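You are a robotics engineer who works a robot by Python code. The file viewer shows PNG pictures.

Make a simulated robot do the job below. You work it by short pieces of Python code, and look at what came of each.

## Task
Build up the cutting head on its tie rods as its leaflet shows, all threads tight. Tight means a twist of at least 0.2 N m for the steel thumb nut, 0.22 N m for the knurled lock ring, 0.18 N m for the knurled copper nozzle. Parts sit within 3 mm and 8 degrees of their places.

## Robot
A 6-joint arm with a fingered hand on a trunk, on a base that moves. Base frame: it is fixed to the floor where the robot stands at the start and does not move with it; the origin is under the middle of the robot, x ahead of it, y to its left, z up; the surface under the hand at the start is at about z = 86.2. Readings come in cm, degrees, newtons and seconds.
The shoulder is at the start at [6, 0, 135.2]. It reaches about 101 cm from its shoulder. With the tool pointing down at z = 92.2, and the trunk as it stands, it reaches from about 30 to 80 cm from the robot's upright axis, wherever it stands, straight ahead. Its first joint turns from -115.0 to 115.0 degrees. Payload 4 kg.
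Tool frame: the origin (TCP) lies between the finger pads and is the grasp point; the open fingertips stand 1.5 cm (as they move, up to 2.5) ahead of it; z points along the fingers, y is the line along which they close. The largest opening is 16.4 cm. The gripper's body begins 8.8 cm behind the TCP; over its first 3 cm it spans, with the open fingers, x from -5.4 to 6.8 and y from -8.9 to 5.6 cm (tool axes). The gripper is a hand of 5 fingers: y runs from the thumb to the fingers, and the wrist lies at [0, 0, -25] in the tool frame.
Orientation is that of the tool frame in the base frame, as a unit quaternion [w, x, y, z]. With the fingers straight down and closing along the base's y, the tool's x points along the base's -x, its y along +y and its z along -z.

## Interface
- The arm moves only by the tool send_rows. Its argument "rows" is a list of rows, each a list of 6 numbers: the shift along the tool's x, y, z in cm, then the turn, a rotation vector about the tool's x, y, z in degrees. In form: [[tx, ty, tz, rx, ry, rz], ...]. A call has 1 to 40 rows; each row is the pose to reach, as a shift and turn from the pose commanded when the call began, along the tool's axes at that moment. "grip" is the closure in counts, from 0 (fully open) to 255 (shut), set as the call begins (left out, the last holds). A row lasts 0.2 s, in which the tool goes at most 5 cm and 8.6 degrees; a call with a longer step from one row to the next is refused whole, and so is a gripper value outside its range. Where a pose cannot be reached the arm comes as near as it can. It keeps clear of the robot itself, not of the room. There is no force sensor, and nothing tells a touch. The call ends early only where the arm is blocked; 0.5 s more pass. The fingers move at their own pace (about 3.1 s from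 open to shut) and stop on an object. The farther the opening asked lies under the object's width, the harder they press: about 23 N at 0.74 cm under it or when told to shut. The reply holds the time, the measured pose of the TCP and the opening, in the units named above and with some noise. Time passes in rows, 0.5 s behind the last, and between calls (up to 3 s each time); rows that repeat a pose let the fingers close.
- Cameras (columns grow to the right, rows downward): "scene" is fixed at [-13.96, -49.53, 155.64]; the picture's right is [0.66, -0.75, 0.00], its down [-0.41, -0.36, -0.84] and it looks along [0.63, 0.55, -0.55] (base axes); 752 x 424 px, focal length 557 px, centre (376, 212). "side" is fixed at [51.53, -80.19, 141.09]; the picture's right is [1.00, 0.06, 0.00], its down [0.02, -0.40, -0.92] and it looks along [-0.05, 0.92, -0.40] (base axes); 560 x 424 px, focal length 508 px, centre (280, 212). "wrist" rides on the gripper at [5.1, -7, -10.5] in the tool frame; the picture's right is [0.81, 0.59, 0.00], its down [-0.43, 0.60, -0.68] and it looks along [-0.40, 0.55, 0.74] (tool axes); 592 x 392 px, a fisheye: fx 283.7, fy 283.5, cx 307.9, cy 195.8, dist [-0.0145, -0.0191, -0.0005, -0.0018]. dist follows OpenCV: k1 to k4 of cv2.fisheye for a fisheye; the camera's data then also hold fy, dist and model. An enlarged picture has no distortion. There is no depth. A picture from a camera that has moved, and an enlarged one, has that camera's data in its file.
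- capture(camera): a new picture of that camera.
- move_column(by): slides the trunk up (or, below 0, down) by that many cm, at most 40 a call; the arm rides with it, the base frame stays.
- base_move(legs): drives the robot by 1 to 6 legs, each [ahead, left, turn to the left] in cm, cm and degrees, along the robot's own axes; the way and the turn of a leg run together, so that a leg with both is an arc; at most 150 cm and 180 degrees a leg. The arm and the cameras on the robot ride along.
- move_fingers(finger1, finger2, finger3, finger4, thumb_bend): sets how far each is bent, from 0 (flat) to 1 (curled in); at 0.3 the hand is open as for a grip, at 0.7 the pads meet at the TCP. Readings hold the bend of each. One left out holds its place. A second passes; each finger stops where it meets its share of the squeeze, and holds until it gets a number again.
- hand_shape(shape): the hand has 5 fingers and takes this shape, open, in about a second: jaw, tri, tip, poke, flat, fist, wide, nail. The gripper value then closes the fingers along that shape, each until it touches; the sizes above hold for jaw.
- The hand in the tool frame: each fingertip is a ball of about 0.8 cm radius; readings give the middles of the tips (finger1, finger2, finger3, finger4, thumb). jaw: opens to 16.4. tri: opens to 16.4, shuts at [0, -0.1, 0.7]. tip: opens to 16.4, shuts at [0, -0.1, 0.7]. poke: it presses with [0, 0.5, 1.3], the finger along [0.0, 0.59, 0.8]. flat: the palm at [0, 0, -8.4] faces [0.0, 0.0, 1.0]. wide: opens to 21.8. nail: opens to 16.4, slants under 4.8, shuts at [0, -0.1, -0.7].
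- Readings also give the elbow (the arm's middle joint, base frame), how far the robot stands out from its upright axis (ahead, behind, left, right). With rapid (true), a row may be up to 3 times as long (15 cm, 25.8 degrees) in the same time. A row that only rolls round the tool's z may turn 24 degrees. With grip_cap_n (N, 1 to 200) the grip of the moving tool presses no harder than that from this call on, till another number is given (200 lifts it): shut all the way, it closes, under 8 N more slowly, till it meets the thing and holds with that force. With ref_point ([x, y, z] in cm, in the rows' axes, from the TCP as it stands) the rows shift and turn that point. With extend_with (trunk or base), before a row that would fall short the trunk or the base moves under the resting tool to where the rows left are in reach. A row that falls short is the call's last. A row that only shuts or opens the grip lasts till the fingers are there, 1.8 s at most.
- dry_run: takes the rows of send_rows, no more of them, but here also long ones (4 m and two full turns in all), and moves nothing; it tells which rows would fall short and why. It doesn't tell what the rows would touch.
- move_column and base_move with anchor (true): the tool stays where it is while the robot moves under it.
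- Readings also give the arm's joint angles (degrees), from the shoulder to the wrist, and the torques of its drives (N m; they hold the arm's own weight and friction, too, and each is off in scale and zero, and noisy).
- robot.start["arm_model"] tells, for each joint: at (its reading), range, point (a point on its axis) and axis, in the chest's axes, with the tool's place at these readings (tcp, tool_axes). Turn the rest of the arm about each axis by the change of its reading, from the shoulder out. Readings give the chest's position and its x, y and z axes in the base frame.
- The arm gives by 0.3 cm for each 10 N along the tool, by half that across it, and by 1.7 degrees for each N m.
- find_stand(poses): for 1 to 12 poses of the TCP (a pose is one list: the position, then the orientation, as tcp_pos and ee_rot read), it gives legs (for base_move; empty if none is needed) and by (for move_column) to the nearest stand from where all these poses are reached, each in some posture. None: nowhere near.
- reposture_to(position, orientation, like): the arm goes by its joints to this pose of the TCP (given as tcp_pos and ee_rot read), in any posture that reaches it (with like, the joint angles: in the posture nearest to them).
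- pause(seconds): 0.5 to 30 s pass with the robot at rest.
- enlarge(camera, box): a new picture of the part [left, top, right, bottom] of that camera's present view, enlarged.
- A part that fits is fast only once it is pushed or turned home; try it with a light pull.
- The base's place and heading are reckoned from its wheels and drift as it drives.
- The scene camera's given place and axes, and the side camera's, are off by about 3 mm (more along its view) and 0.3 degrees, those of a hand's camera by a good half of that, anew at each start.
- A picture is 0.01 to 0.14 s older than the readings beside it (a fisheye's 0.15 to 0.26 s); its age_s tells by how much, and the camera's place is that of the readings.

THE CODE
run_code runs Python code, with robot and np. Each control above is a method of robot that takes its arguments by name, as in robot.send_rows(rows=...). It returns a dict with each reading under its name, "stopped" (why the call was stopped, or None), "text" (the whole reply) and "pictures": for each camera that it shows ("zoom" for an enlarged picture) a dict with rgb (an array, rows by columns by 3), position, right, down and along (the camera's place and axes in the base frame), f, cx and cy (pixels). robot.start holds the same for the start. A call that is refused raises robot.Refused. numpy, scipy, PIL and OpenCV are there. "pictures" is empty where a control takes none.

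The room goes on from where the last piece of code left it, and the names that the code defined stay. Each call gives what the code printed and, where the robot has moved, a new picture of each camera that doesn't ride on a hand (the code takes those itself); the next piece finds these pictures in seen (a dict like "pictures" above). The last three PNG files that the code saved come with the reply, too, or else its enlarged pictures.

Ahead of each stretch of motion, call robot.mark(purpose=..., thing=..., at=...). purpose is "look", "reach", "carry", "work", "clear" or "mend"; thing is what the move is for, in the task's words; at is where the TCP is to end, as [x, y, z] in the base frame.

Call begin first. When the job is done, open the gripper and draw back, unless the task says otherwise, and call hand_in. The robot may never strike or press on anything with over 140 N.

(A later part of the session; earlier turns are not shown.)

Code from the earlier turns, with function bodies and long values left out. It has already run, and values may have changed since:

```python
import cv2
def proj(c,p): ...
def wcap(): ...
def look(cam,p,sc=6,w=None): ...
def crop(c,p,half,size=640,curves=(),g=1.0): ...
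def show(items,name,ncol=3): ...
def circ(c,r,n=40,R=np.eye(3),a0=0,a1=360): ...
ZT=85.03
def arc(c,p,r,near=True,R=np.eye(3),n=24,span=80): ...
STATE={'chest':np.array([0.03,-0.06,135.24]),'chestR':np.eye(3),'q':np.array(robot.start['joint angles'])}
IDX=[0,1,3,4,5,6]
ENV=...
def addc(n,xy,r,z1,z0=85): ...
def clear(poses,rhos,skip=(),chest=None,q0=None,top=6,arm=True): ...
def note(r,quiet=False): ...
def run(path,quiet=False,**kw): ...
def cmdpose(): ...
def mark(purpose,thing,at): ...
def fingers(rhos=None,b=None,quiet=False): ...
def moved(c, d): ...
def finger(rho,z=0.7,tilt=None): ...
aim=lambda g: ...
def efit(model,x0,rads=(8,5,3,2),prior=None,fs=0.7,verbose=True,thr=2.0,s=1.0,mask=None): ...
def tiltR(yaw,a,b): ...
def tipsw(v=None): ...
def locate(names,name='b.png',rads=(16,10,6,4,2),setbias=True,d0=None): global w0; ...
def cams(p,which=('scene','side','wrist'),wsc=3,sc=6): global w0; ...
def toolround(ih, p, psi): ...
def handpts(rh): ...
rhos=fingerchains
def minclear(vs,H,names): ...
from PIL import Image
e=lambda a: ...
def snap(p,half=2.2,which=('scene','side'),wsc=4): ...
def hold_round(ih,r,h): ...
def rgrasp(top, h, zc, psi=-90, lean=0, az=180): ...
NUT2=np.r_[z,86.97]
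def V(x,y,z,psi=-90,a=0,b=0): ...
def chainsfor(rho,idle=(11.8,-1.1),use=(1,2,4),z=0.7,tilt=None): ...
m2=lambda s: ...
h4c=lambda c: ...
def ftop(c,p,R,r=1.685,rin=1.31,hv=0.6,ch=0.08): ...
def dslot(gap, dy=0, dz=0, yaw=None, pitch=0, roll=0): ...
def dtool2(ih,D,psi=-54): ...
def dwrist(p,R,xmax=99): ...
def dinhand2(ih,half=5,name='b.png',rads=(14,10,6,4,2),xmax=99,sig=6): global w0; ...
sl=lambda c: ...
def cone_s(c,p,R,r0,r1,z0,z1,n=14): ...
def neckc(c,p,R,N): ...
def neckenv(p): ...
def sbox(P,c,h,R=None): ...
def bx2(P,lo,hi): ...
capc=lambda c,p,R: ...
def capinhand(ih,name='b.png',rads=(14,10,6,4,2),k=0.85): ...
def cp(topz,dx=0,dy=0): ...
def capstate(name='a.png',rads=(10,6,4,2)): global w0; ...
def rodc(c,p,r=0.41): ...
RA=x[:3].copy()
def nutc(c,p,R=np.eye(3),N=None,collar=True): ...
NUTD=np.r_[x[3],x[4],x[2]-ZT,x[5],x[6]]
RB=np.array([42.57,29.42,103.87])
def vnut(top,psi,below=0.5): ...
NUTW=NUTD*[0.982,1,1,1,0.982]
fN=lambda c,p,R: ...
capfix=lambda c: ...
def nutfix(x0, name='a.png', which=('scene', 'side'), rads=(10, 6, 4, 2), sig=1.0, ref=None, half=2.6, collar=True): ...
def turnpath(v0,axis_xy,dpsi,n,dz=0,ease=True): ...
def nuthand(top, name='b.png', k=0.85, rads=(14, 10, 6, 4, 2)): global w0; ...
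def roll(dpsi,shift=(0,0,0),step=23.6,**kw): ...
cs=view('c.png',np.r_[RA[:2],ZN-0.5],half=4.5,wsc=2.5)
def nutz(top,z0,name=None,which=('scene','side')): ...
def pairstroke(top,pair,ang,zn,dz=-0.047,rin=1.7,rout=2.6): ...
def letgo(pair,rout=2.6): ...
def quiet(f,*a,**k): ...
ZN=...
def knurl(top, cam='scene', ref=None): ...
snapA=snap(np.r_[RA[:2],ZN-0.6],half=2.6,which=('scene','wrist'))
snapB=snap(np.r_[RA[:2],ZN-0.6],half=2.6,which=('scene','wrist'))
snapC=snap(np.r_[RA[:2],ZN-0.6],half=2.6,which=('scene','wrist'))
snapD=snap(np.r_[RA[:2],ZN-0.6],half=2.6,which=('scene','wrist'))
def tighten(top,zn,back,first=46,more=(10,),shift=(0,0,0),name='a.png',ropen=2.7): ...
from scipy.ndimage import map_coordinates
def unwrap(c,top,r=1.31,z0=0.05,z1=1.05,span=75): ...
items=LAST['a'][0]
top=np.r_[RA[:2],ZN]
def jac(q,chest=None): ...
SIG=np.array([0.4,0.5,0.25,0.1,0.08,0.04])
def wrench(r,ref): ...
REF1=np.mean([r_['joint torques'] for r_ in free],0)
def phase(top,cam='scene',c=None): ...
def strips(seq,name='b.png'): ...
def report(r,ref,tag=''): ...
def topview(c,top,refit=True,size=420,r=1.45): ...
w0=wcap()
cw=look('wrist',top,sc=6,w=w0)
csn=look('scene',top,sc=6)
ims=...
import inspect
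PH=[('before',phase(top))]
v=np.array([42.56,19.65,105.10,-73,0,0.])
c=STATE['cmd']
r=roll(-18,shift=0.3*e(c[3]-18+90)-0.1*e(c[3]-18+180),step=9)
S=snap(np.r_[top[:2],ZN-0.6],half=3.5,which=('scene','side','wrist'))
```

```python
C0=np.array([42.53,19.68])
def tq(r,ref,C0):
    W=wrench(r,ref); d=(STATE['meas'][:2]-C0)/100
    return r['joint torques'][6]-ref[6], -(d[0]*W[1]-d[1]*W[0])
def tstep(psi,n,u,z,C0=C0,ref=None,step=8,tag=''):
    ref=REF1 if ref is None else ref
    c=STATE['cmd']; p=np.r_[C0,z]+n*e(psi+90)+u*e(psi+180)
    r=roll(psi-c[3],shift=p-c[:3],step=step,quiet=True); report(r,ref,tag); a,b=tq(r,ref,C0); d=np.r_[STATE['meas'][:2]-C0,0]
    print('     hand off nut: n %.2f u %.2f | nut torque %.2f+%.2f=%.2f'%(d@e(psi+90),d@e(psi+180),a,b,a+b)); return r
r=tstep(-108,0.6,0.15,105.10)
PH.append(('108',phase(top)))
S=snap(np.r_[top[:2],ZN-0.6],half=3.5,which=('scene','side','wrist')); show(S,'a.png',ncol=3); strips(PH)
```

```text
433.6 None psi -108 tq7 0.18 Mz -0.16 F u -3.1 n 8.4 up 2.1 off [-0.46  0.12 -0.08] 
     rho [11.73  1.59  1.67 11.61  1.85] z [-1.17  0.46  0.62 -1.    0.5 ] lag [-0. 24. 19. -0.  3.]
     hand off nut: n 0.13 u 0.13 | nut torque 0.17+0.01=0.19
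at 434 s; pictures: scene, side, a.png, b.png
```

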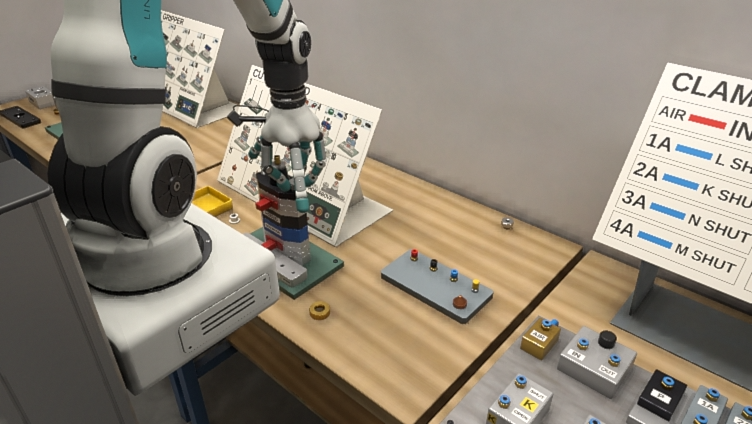

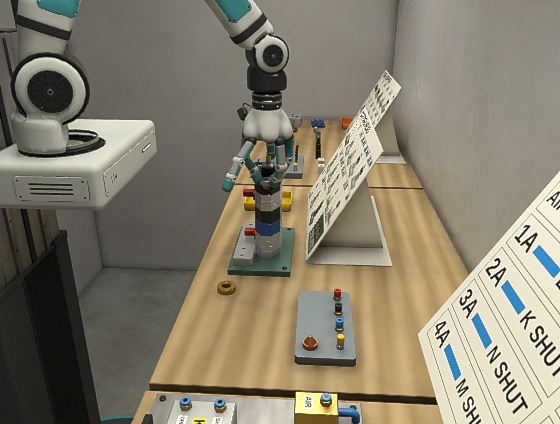

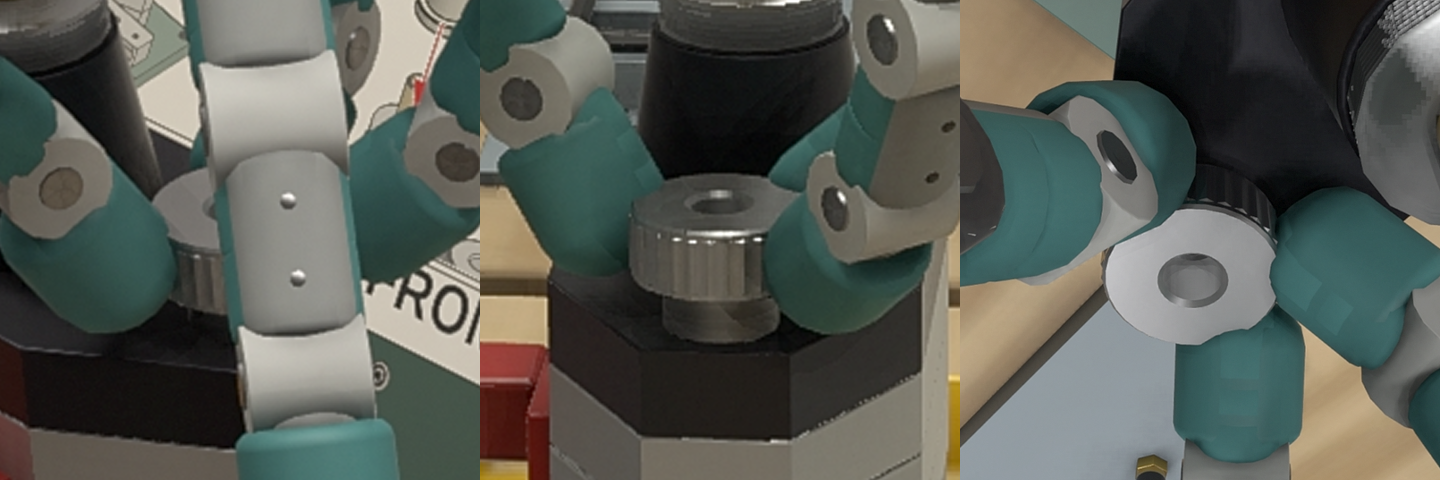

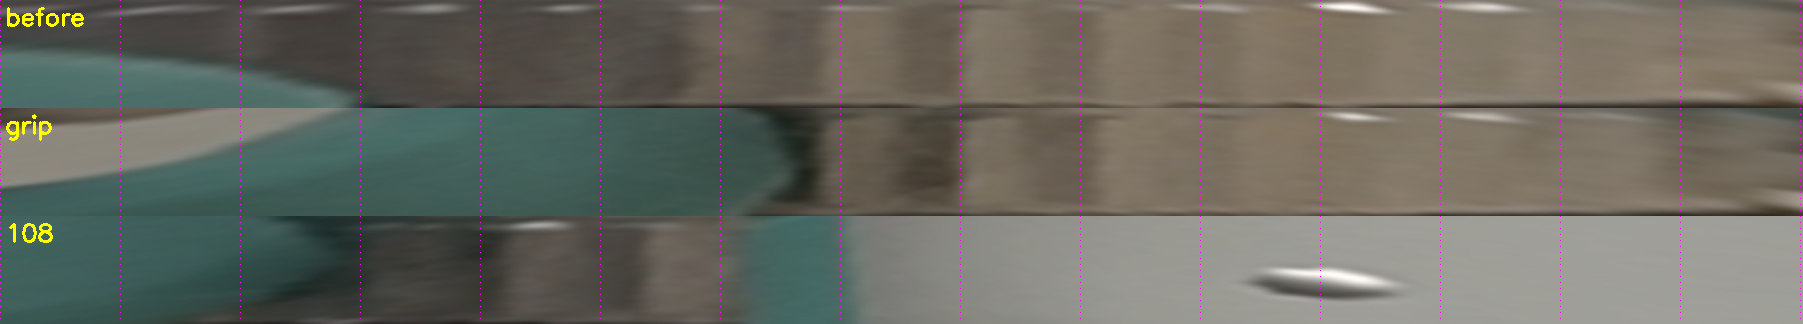

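```python
PS=[('108',phase(top,'side'))]
r=tstep(-120,0.9,0.25,105.10,step=6)
PH.append(('120',phase(top))); PS.append(('120',phase(top,'side')))
S=snap(np.r_[top[:2],ZN-0.6],half=3.5,which=('scene','side','wrist')); show(S,'a.png',ncol=3); strips(PH+PS)
```

```text
434.3 None psi -120 tq7 0.20 Mz -0.17 F u -2.6 n 14.5 up 1.6 off [-0.61 -0.01 -0.15] 
     rho [11.73  1.61  1.54 11.61  1.87] z [-1.17  0.39  0.51 -1.    0.69] lag [-0. 32. 25. -0. -3.]
     hand off nut: n 0.37 u -0.06 | nut torque 0.19+0.00=0.19
at 434 s; pictures: scene, side, a.png, b.png
```

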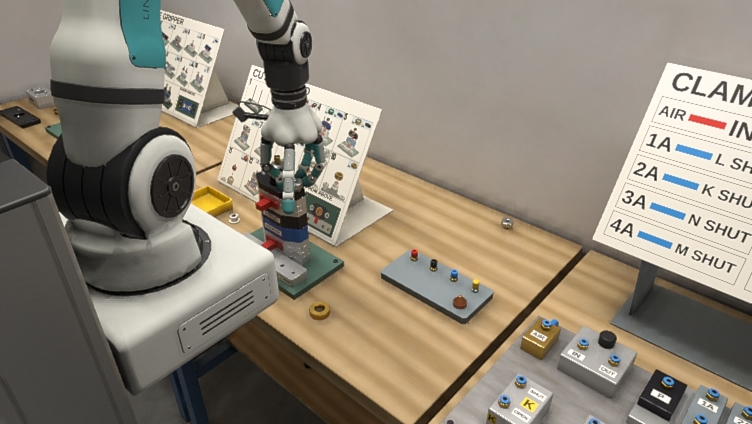

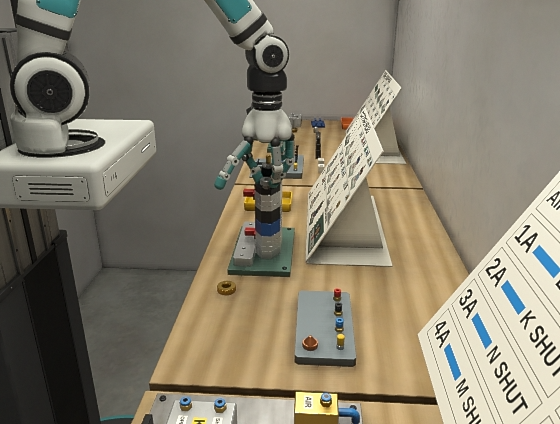

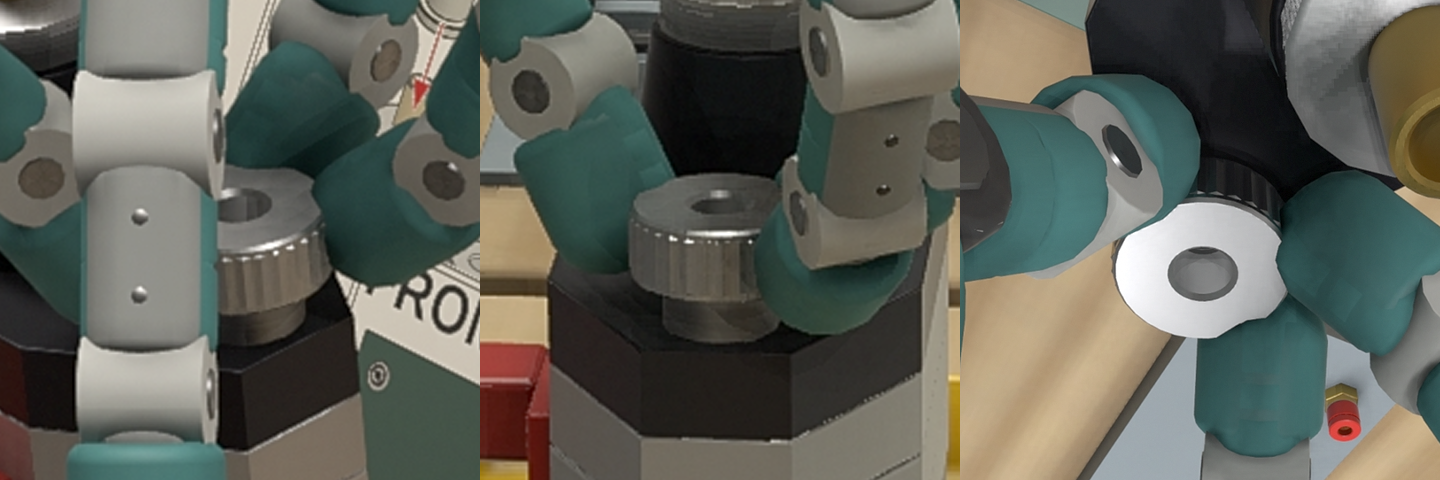

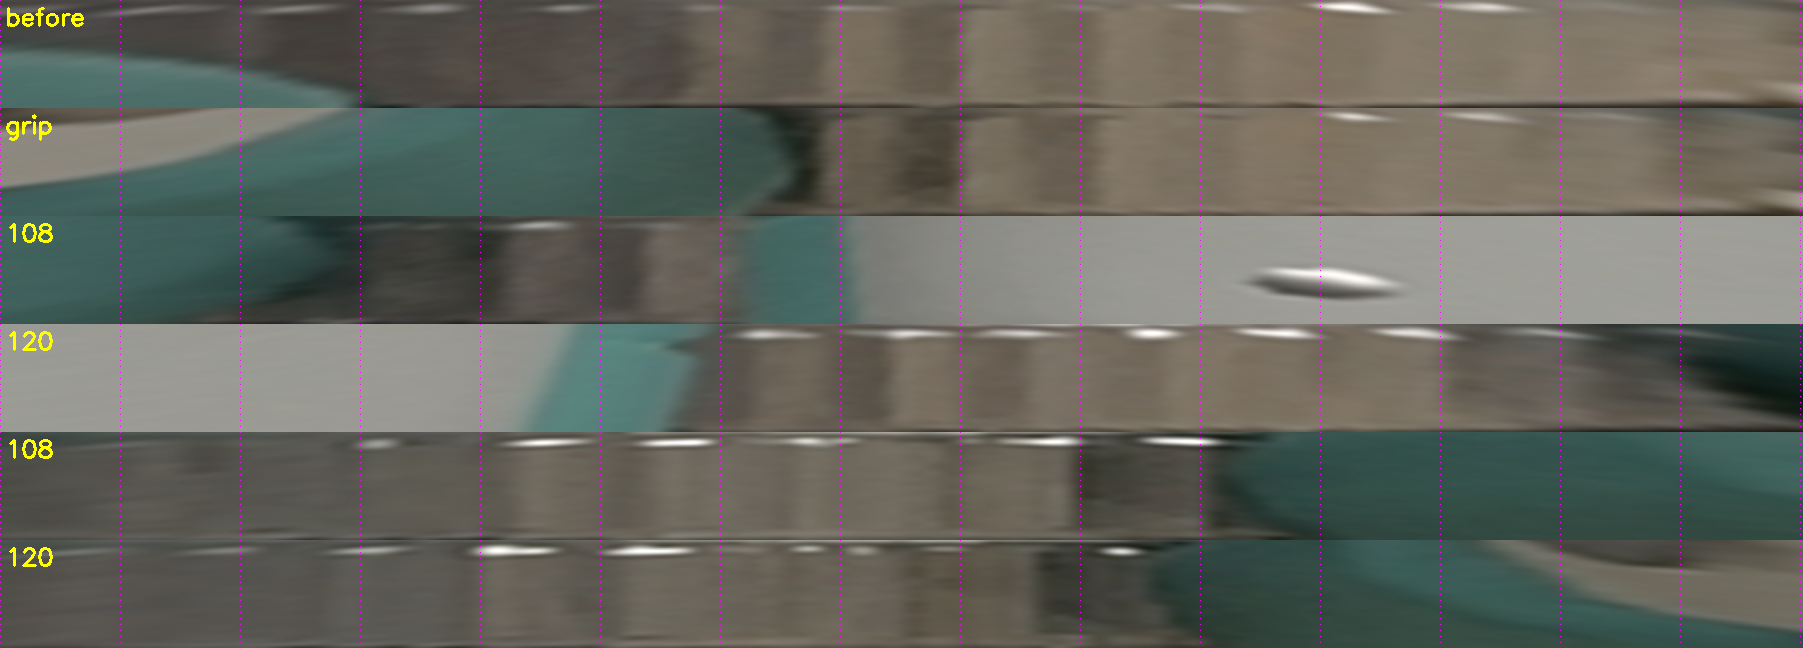

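```python
r=tstep(-129,1.0,0.75,105.10,step=4.5)
PH.append(('129',phase(top))); PS.append(('129',phase(top,'side')))
S=snap(np.r_[top[:2],ZN-0.6],half=3.5,which=('scene','side','wrist')); show(S,'a.png',ncol=3); strips(PH[-2:]+PS)
```

```text
435.2 None psi -129 tq7 0.10 Mz -0.03 F u -5.0 n 15.4 up 2.3 off [-0.36  0.38 -0.32] 
     rho [11.73  0.89  1.48 11.61  1.87] z [-1.17  0.19  0.38 -1.    0.69] lag [-0. 32. 21. -0. -3.]
     hand off nut: n 0.48 u 0.82 | nut torque 0.09+0.15=0.24
at 435 s; pictures: scene, side, a.png, b.png
```

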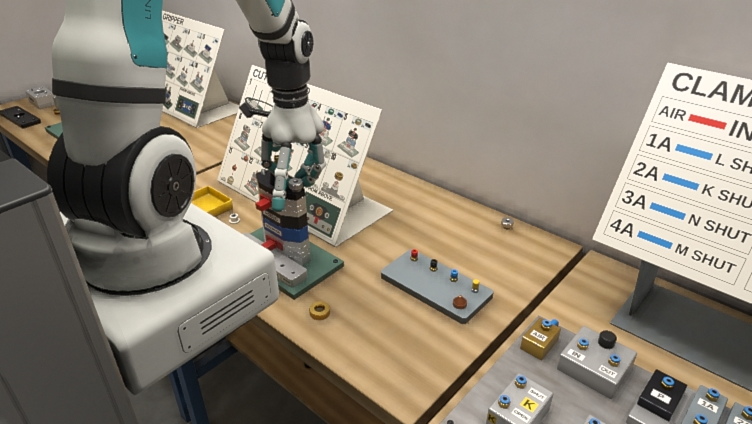

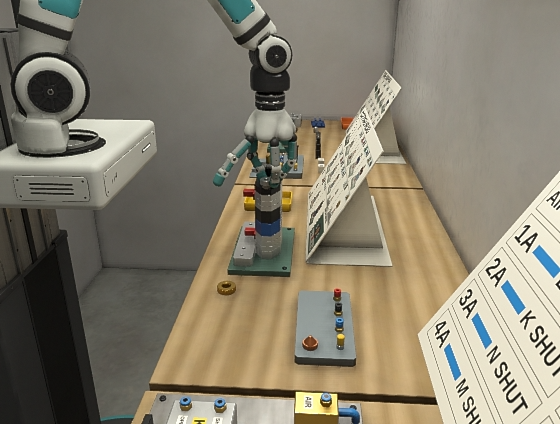

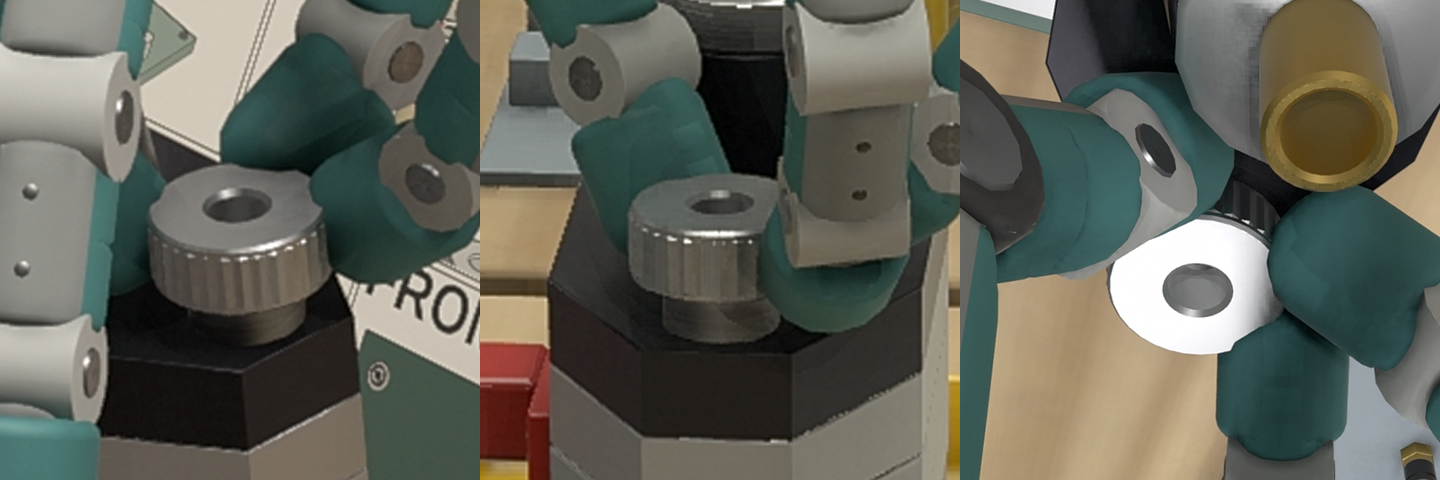

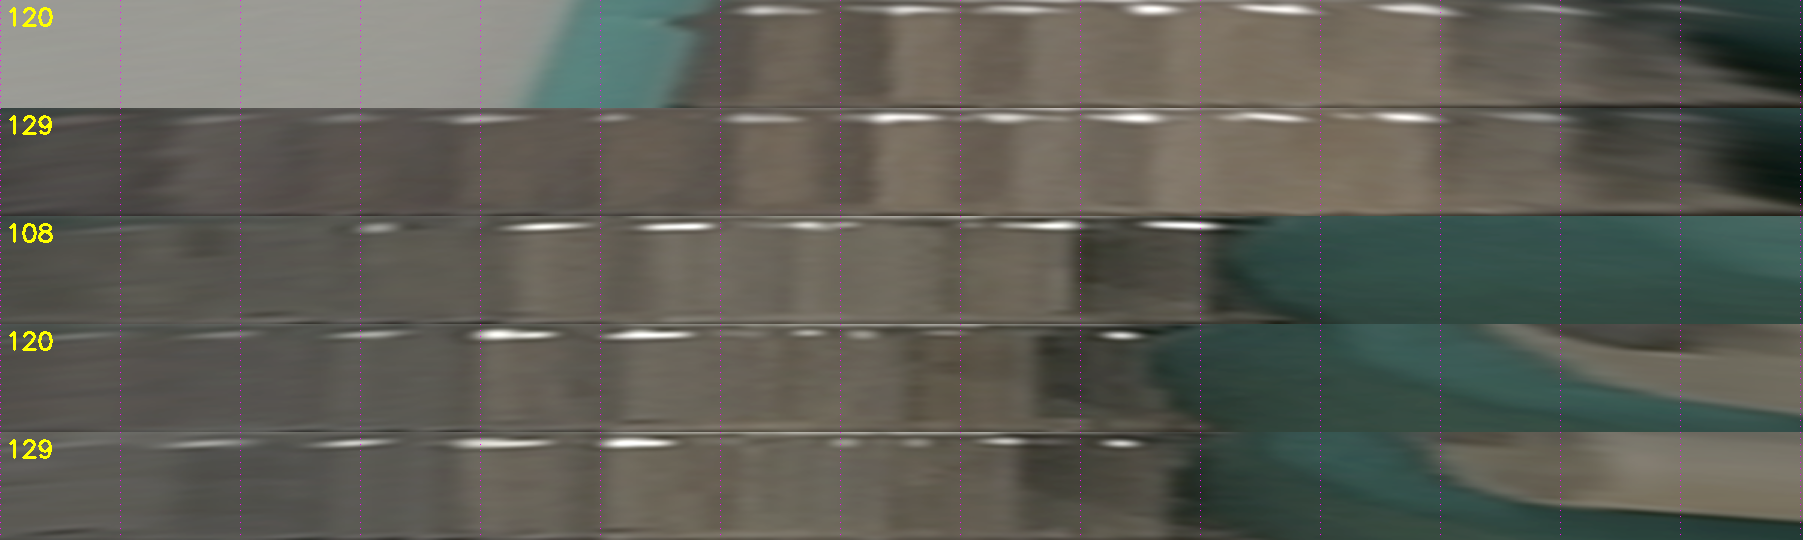

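```python
def avg(n=5):
    T=[];P=[];Fi=[];Q=[]
    for i in range(n):
        r=robot.pause(seconds=0.5); note(r,True); T.append(r['joint torques']); P.append(STATE['meas'].copy()); Fi.append(r['fingertips']); Q.append(r['joint angles'])
    T=np.array(T); print('tq7',T[:,6]); r=dict(r); r['joint torques']=T.mean(0).tolist(); r['fingertips']=np.mean(Fi,0).round(2).tolist(); STATE['meas']=np.mean(P,0); r['joint angles']=np.mean(Q,0).tolist()
    return r,T,np.array(P),np.array(Fi)
r,T,P,Fi=avg(6); report(r,REF1); print(T); print(P.round(2)); print(Fi[:,[1,2,4]].reshape(len(T),-1)); print(tq(r,REF1,C0))
PS.append(('wait',phase(top,'side'))); PH.append(('wait',phase(top))); strips(PH[-2:]+PS[-2:])
print(SIG,IDX)
```

```text
tq7 [0.04 0.04 0.08 0.03 0.02 0.02]
 438.2 None psi -129 tq7 0.04 Mz 0.02 F u -5.7 n 15.7 up 3.5 off [-0.35  0.38 -0.32] 
     rho [11.73  0.89  1.48 11.61  1.87] z [-1.17  0.19  0.38 -1.    0.69] lag [-0. 32. 21. -0. -3.]
[[  4.74 -16.47  -0.16  -6.23  -2.67  -0.86   0.04]
 [  4.92 -16.29   0.01  -6.71  -2.73  -0.82   0.04]
 [  4.3  -16.14   0.39  -6.24  -2.83  -0.78   0.08]
 [  3.93 -16.65   0.3   -6.89  -2.75  -0.75   0.03]
 [  4.92 -16.46   0.19  -6.32  -2.73  -0.73   0.02]
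 [  4.31 -16.64   0.05  -6.44  -2.79  -0.78   0.02]]
[[  43.43   20.01  104.77 -129.33   -0.52    0.25]
 [  43.43   20.01  104.78 -129.33   -0.32    0.4 ]
 [  43.43   20.01  104.78 -129.33   -0.32    0.4 ]
 [  43.43   20.02  104.78 -129.33   -0.32    0.4 ]
 [  43.44   20.02  104.78 -129.33   -0.32    0.4 ]
 [  43.44   20.02  104.78 -129.33   -0.32    0.4 ]]
[[ 0.83  0.33  0.19 -0.38  1.43  0.38  0.09 -1.87  0.69]
 [ 0.83  0.33  0.19 -0.38  1.43  0.38  0.09 -1.87  0.69]
 [ 0.83  0.33  0.19 -0.38  1.43  0.38  0.09 -1.87  0.69]
 [ 0.83  0.33  0.19 -0.38  1.43  0.38  0.09 -1.87  0.69]
 [ 0.83  0.33  0.19 -0.38  1.43  0.38  0.09 -1.87  0.69]
 [ 0.83  0.33  0.19 -0.38  1.43  0.38  0.09 -1.87  0.69]]
(np.float64(0.02933333333333333), np.float64(0.1580282166416173))
[0.4  0.5  0.25 0.1  0.08 0.04] [0, 1, 3, 4, 5, 6]
at 438 s; pictures: scene, side, b.png
```

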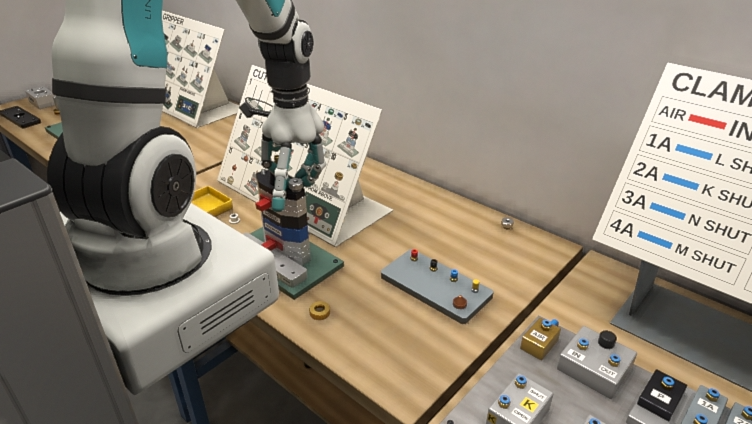

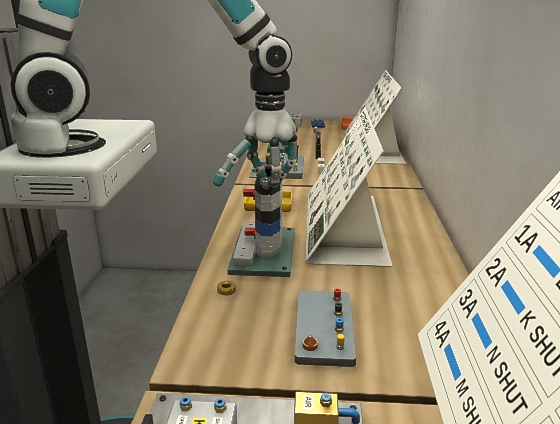

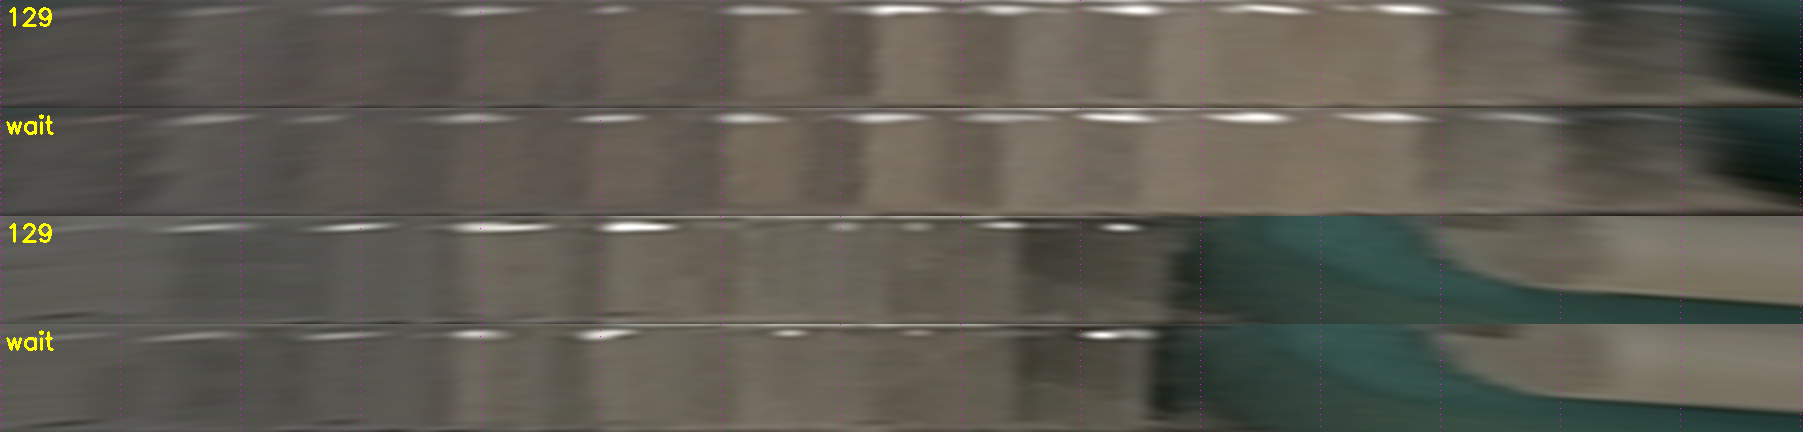

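```python
r=tstep(-137,1.4,0.55,105.2,step=4)
r,T,P,Fi=avg(3); report(r,REF1); print(tq(r,REF1,C0), r['bend'])
PH.append(('137',phase(top))); PS.append(('137',phase(top,'side')))
S=snap(np.r_[top[:2],ZN-0.6],half=3.5,which=('scene','side','wrist')); show(S,'a.png',ncol=3); strips(PH[-2:]+PS[-2:])
```

```text
438.9 None psi -137 tq7 -0.04 Mz 0.12 F u -9.7 n 26.4 up 5.2 off [-0.49  0.73 -0.12] 
     rho [11.73  1.13  1.34 11.61  2.06] z [-1.17 -0.01  0.32 -1.    0.79] lag [-0. 53. 24. -0.  1.]
     hand off nut: n 0.53 u 0.69 | nut torque -0.05+0.23=0.19
tq7 [0.07 0.1  0.08]
 440.4 None psi -137 tq7 0.08 Mz 0.01 F u -10.4 n 27.4 up 5.3 off [-0.3   0.6  -0.04] 
     rho [11.73  1.13  1.15 11.61  2.15] z [-1.17 -0.01  0.35 -1.    0.82] lag [-0. 53. 34. -0. -1.]
(np.float64(0.07433333333333333), np.float64(0.2814942074998617)) [0.0, 0.72, 0.71, 0.08, 0.65]
at 440 s; pictures: scene, side, a.png, b.png
```

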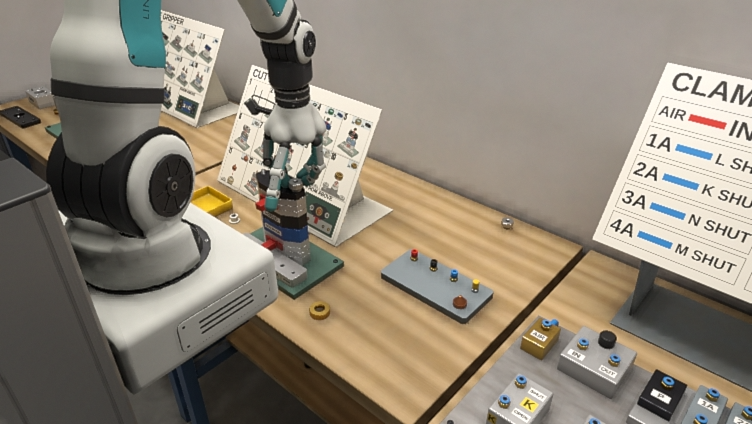

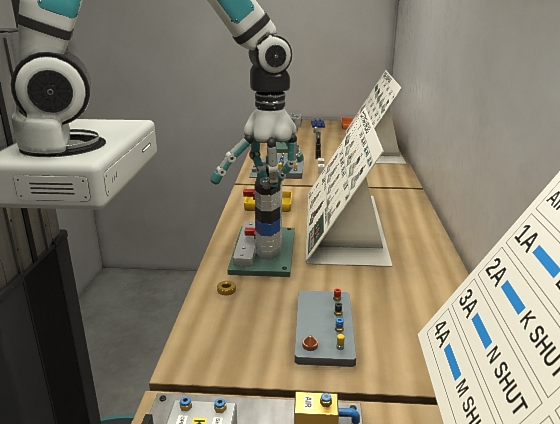

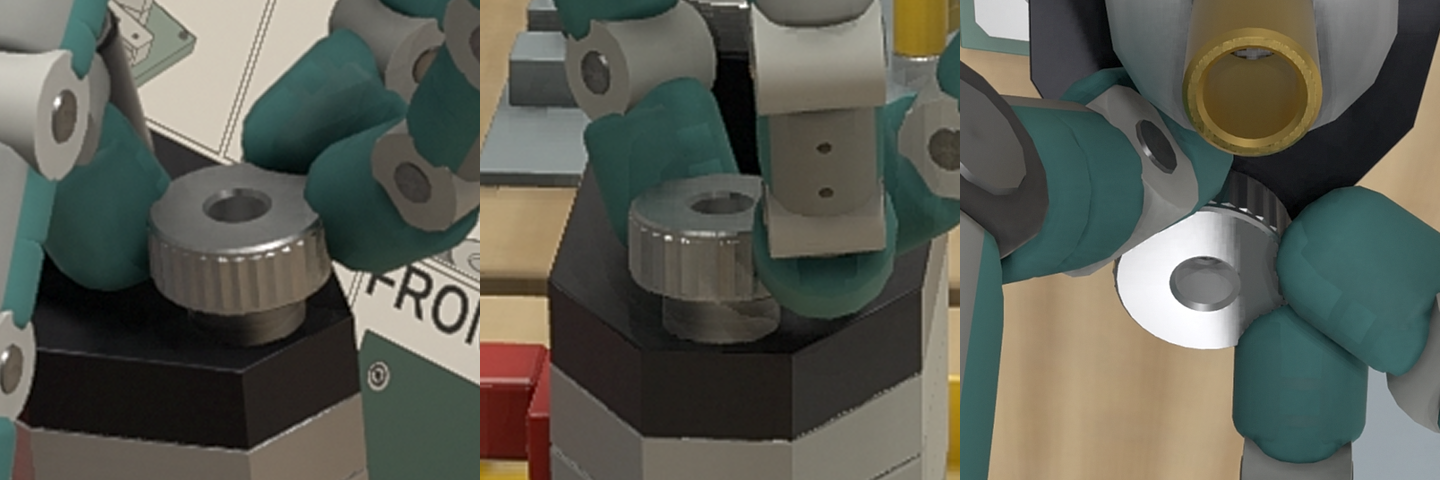

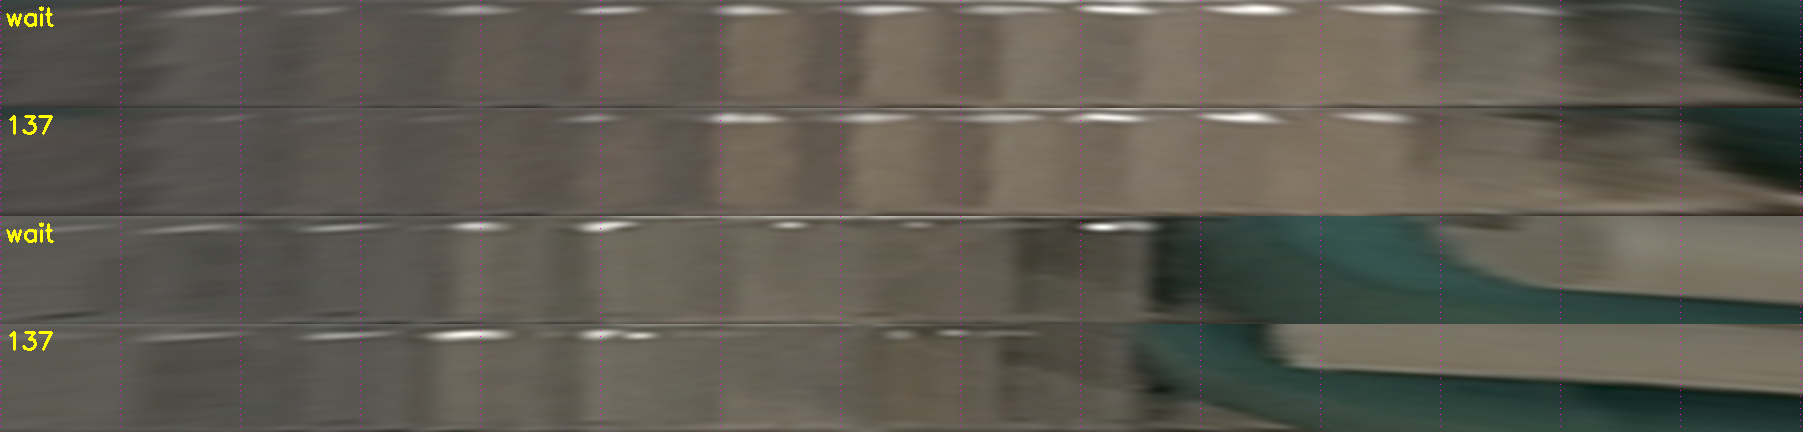

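```python
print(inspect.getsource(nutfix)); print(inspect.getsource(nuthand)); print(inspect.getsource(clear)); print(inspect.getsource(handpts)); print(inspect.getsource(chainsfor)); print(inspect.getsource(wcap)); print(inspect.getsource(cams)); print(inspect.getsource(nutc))
print(STATE['meas'],STATE['bias'],STATE['cmd'])
print(tipsw(STATE['meas']+[0,0.2,-0.05,0,0,0]))
cs=cams(np.r_[42.3,21.5,105],which=('scene','side','wrist'),wsc=3)
show([crop(c,np.r_[42.3,21.5,105],4.2,620,g=0.6) for c in cs],'a.png')
```

```text
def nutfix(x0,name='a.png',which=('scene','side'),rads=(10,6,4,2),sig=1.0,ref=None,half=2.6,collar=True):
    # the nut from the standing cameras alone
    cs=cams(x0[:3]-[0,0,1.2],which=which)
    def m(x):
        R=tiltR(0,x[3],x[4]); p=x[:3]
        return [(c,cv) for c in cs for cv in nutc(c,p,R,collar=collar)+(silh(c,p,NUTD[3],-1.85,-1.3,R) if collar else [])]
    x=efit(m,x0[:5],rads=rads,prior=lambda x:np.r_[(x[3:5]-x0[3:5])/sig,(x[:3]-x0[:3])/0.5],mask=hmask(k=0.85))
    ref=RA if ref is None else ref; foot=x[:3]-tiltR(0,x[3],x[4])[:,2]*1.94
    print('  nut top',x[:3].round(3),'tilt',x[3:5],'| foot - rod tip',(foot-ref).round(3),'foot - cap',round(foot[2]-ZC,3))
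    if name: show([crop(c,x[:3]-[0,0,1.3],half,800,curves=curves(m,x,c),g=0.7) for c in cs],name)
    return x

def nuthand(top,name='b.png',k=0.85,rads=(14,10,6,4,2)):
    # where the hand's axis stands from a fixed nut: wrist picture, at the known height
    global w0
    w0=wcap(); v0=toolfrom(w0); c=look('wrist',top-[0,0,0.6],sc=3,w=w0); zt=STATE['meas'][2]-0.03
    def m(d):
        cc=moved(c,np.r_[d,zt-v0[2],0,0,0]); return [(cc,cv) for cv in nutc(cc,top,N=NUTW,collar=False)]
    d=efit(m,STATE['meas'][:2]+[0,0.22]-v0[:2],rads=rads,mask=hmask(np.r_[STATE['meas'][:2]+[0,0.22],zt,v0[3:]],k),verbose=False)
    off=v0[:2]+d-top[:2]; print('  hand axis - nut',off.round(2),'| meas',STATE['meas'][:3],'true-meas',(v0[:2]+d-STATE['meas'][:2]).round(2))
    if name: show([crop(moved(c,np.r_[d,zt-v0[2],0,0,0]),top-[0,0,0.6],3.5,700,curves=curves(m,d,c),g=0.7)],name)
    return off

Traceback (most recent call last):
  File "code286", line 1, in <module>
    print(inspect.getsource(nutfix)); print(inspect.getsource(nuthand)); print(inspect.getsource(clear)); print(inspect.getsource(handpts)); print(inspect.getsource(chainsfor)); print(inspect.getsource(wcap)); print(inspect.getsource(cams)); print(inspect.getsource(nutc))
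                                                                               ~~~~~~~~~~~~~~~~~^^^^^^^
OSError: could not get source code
at 440 s; pictures: none, as the robot has not moved
```

```python
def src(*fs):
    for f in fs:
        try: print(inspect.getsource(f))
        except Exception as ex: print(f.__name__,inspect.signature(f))
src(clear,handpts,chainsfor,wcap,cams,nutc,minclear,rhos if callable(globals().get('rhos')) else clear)
print(STATE['meas'],STATE['bias'],STATE['cmd'])
off=nuthand(top)
print(tipsw(np.r_[top[:2]+off,STATE['meas'][2:]]))
cs=cams(np.r_[42.3,21.5,105],which=('scene','side','wrist'),wsc=3)
show([crop(c,np.r_[42.3,21.5,105],4.2,620,g=0.6) for c in cs],'a.png')
```

```text
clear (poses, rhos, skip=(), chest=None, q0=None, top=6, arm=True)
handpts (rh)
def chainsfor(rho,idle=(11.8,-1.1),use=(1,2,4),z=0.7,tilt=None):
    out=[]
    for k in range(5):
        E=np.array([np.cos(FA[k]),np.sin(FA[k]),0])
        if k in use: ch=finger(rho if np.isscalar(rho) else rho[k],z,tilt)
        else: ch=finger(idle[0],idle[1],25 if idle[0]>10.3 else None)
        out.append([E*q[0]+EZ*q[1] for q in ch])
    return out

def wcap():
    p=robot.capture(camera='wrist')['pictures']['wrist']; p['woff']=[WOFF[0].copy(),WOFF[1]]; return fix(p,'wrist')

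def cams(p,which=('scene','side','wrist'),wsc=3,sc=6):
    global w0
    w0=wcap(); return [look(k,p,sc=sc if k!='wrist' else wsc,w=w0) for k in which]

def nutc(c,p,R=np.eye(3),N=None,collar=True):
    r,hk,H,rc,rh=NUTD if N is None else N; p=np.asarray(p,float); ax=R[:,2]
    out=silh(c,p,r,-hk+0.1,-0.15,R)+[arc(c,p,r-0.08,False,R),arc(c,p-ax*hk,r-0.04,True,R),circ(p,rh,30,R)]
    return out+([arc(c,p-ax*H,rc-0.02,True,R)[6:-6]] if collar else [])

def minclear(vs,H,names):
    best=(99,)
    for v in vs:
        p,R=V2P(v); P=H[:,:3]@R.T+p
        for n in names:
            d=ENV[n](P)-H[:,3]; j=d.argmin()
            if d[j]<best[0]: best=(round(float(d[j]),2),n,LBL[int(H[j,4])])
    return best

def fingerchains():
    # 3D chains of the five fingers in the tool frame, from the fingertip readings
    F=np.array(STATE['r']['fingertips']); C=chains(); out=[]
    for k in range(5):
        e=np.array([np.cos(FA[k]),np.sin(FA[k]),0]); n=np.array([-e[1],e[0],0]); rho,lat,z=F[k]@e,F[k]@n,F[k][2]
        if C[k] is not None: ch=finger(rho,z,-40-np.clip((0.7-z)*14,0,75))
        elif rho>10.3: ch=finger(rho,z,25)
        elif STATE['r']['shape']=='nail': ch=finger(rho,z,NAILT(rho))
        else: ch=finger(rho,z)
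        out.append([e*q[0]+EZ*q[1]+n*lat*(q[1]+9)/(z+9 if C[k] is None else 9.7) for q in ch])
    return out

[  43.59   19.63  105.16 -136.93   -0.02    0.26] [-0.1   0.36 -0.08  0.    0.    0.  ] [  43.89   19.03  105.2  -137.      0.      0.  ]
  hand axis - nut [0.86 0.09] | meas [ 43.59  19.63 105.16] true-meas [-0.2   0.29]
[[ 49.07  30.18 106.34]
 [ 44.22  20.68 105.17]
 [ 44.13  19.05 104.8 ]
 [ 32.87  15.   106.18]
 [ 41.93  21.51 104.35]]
at 440 s; pictures: b.png, a.png
```

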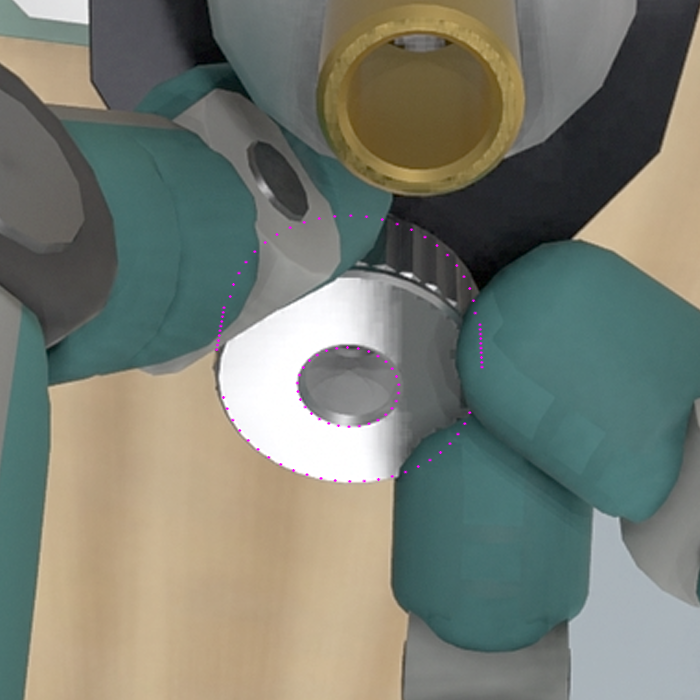

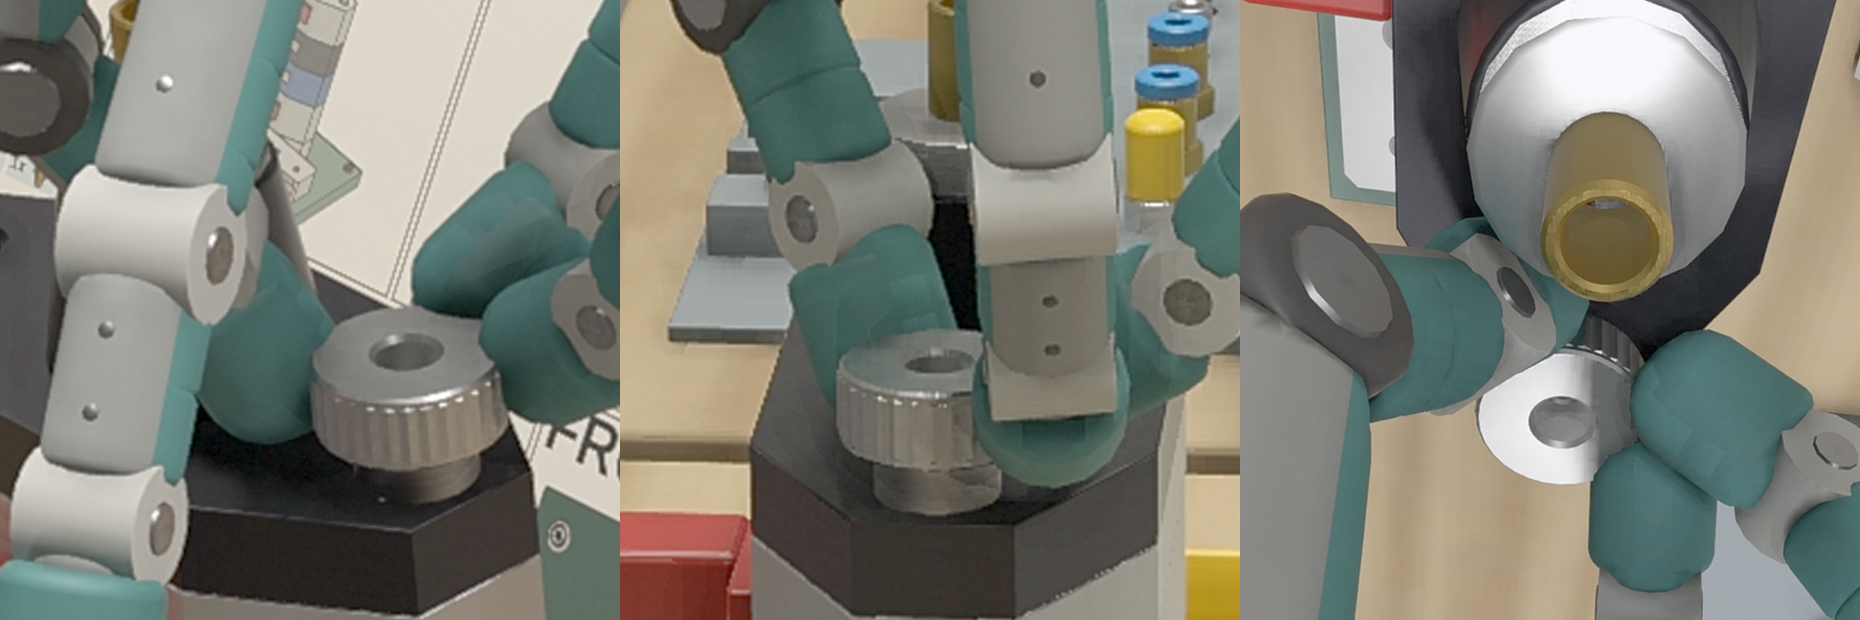

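```python
addc('nutA',RA[:2],1.33,104.9,102.96)
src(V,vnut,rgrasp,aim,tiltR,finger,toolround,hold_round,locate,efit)
print(ENV.keys(),NUT2,NUTD,NUTW)
x=nutfix(np.r_[NUT2[:3],0,0],ref=np.r_[NUT2[:2],ZT],half=4)
```

```text
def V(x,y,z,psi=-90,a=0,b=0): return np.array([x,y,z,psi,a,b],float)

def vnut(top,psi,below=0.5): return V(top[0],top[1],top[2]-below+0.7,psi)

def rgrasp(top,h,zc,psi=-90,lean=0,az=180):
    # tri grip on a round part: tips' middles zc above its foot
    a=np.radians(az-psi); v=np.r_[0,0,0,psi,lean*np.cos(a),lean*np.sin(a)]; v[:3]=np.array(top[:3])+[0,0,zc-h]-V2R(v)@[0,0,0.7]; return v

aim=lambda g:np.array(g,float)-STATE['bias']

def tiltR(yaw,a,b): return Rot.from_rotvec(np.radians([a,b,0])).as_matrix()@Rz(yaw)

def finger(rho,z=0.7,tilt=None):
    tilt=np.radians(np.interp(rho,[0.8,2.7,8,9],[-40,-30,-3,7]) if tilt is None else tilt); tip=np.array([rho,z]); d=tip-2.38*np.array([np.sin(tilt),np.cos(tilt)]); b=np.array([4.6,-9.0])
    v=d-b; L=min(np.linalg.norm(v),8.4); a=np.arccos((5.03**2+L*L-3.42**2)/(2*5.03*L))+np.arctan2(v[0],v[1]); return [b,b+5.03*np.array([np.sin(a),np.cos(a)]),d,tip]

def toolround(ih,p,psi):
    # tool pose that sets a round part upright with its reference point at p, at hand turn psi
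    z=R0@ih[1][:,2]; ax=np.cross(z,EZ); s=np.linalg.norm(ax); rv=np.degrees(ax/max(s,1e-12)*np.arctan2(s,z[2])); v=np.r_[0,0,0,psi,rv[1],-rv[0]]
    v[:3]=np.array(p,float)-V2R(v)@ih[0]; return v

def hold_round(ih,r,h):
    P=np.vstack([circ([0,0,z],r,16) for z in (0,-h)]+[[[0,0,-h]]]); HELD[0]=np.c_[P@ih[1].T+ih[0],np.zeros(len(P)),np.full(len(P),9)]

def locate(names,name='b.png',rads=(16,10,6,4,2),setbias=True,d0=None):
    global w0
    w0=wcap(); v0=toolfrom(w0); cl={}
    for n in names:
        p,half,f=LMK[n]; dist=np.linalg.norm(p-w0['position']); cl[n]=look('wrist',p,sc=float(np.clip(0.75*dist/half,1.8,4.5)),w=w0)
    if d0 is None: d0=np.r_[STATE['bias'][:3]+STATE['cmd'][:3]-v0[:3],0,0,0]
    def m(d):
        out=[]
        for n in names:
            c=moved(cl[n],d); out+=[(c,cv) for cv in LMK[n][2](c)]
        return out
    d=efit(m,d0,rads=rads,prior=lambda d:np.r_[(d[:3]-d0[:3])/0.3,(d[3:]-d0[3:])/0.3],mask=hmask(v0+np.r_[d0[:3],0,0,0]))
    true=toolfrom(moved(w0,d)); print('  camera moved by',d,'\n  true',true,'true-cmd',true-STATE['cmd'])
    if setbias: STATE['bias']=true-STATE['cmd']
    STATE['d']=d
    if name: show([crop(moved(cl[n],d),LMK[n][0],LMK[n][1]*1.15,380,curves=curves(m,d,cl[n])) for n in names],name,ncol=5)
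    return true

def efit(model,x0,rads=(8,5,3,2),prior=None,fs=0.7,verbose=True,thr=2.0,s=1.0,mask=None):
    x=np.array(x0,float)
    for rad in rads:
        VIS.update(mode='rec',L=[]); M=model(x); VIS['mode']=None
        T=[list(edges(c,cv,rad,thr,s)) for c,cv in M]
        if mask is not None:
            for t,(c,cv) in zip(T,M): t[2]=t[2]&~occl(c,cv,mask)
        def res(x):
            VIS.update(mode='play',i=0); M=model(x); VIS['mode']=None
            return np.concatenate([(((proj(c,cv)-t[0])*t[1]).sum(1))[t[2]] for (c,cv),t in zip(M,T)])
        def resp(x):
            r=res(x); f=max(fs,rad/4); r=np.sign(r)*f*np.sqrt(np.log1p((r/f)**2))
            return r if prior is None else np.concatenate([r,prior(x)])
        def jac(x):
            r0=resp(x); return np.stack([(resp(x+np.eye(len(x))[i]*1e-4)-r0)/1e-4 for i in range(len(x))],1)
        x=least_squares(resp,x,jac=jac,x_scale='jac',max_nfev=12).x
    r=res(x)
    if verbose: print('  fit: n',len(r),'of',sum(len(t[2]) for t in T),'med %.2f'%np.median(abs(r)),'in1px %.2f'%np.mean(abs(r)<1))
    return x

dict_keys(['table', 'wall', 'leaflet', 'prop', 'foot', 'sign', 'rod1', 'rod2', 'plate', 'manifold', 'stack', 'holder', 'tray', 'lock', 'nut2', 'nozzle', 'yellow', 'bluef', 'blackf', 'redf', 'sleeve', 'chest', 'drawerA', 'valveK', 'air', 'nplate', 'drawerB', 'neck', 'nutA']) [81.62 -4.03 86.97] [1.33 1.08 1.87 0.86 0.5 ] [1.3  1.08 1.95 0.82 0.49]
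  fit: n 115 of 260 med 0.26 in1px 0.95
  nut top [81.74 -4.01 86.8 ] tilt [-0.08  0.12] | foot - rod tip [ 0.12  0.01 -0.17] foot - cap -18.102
at 440 s; pictures: a.png
```

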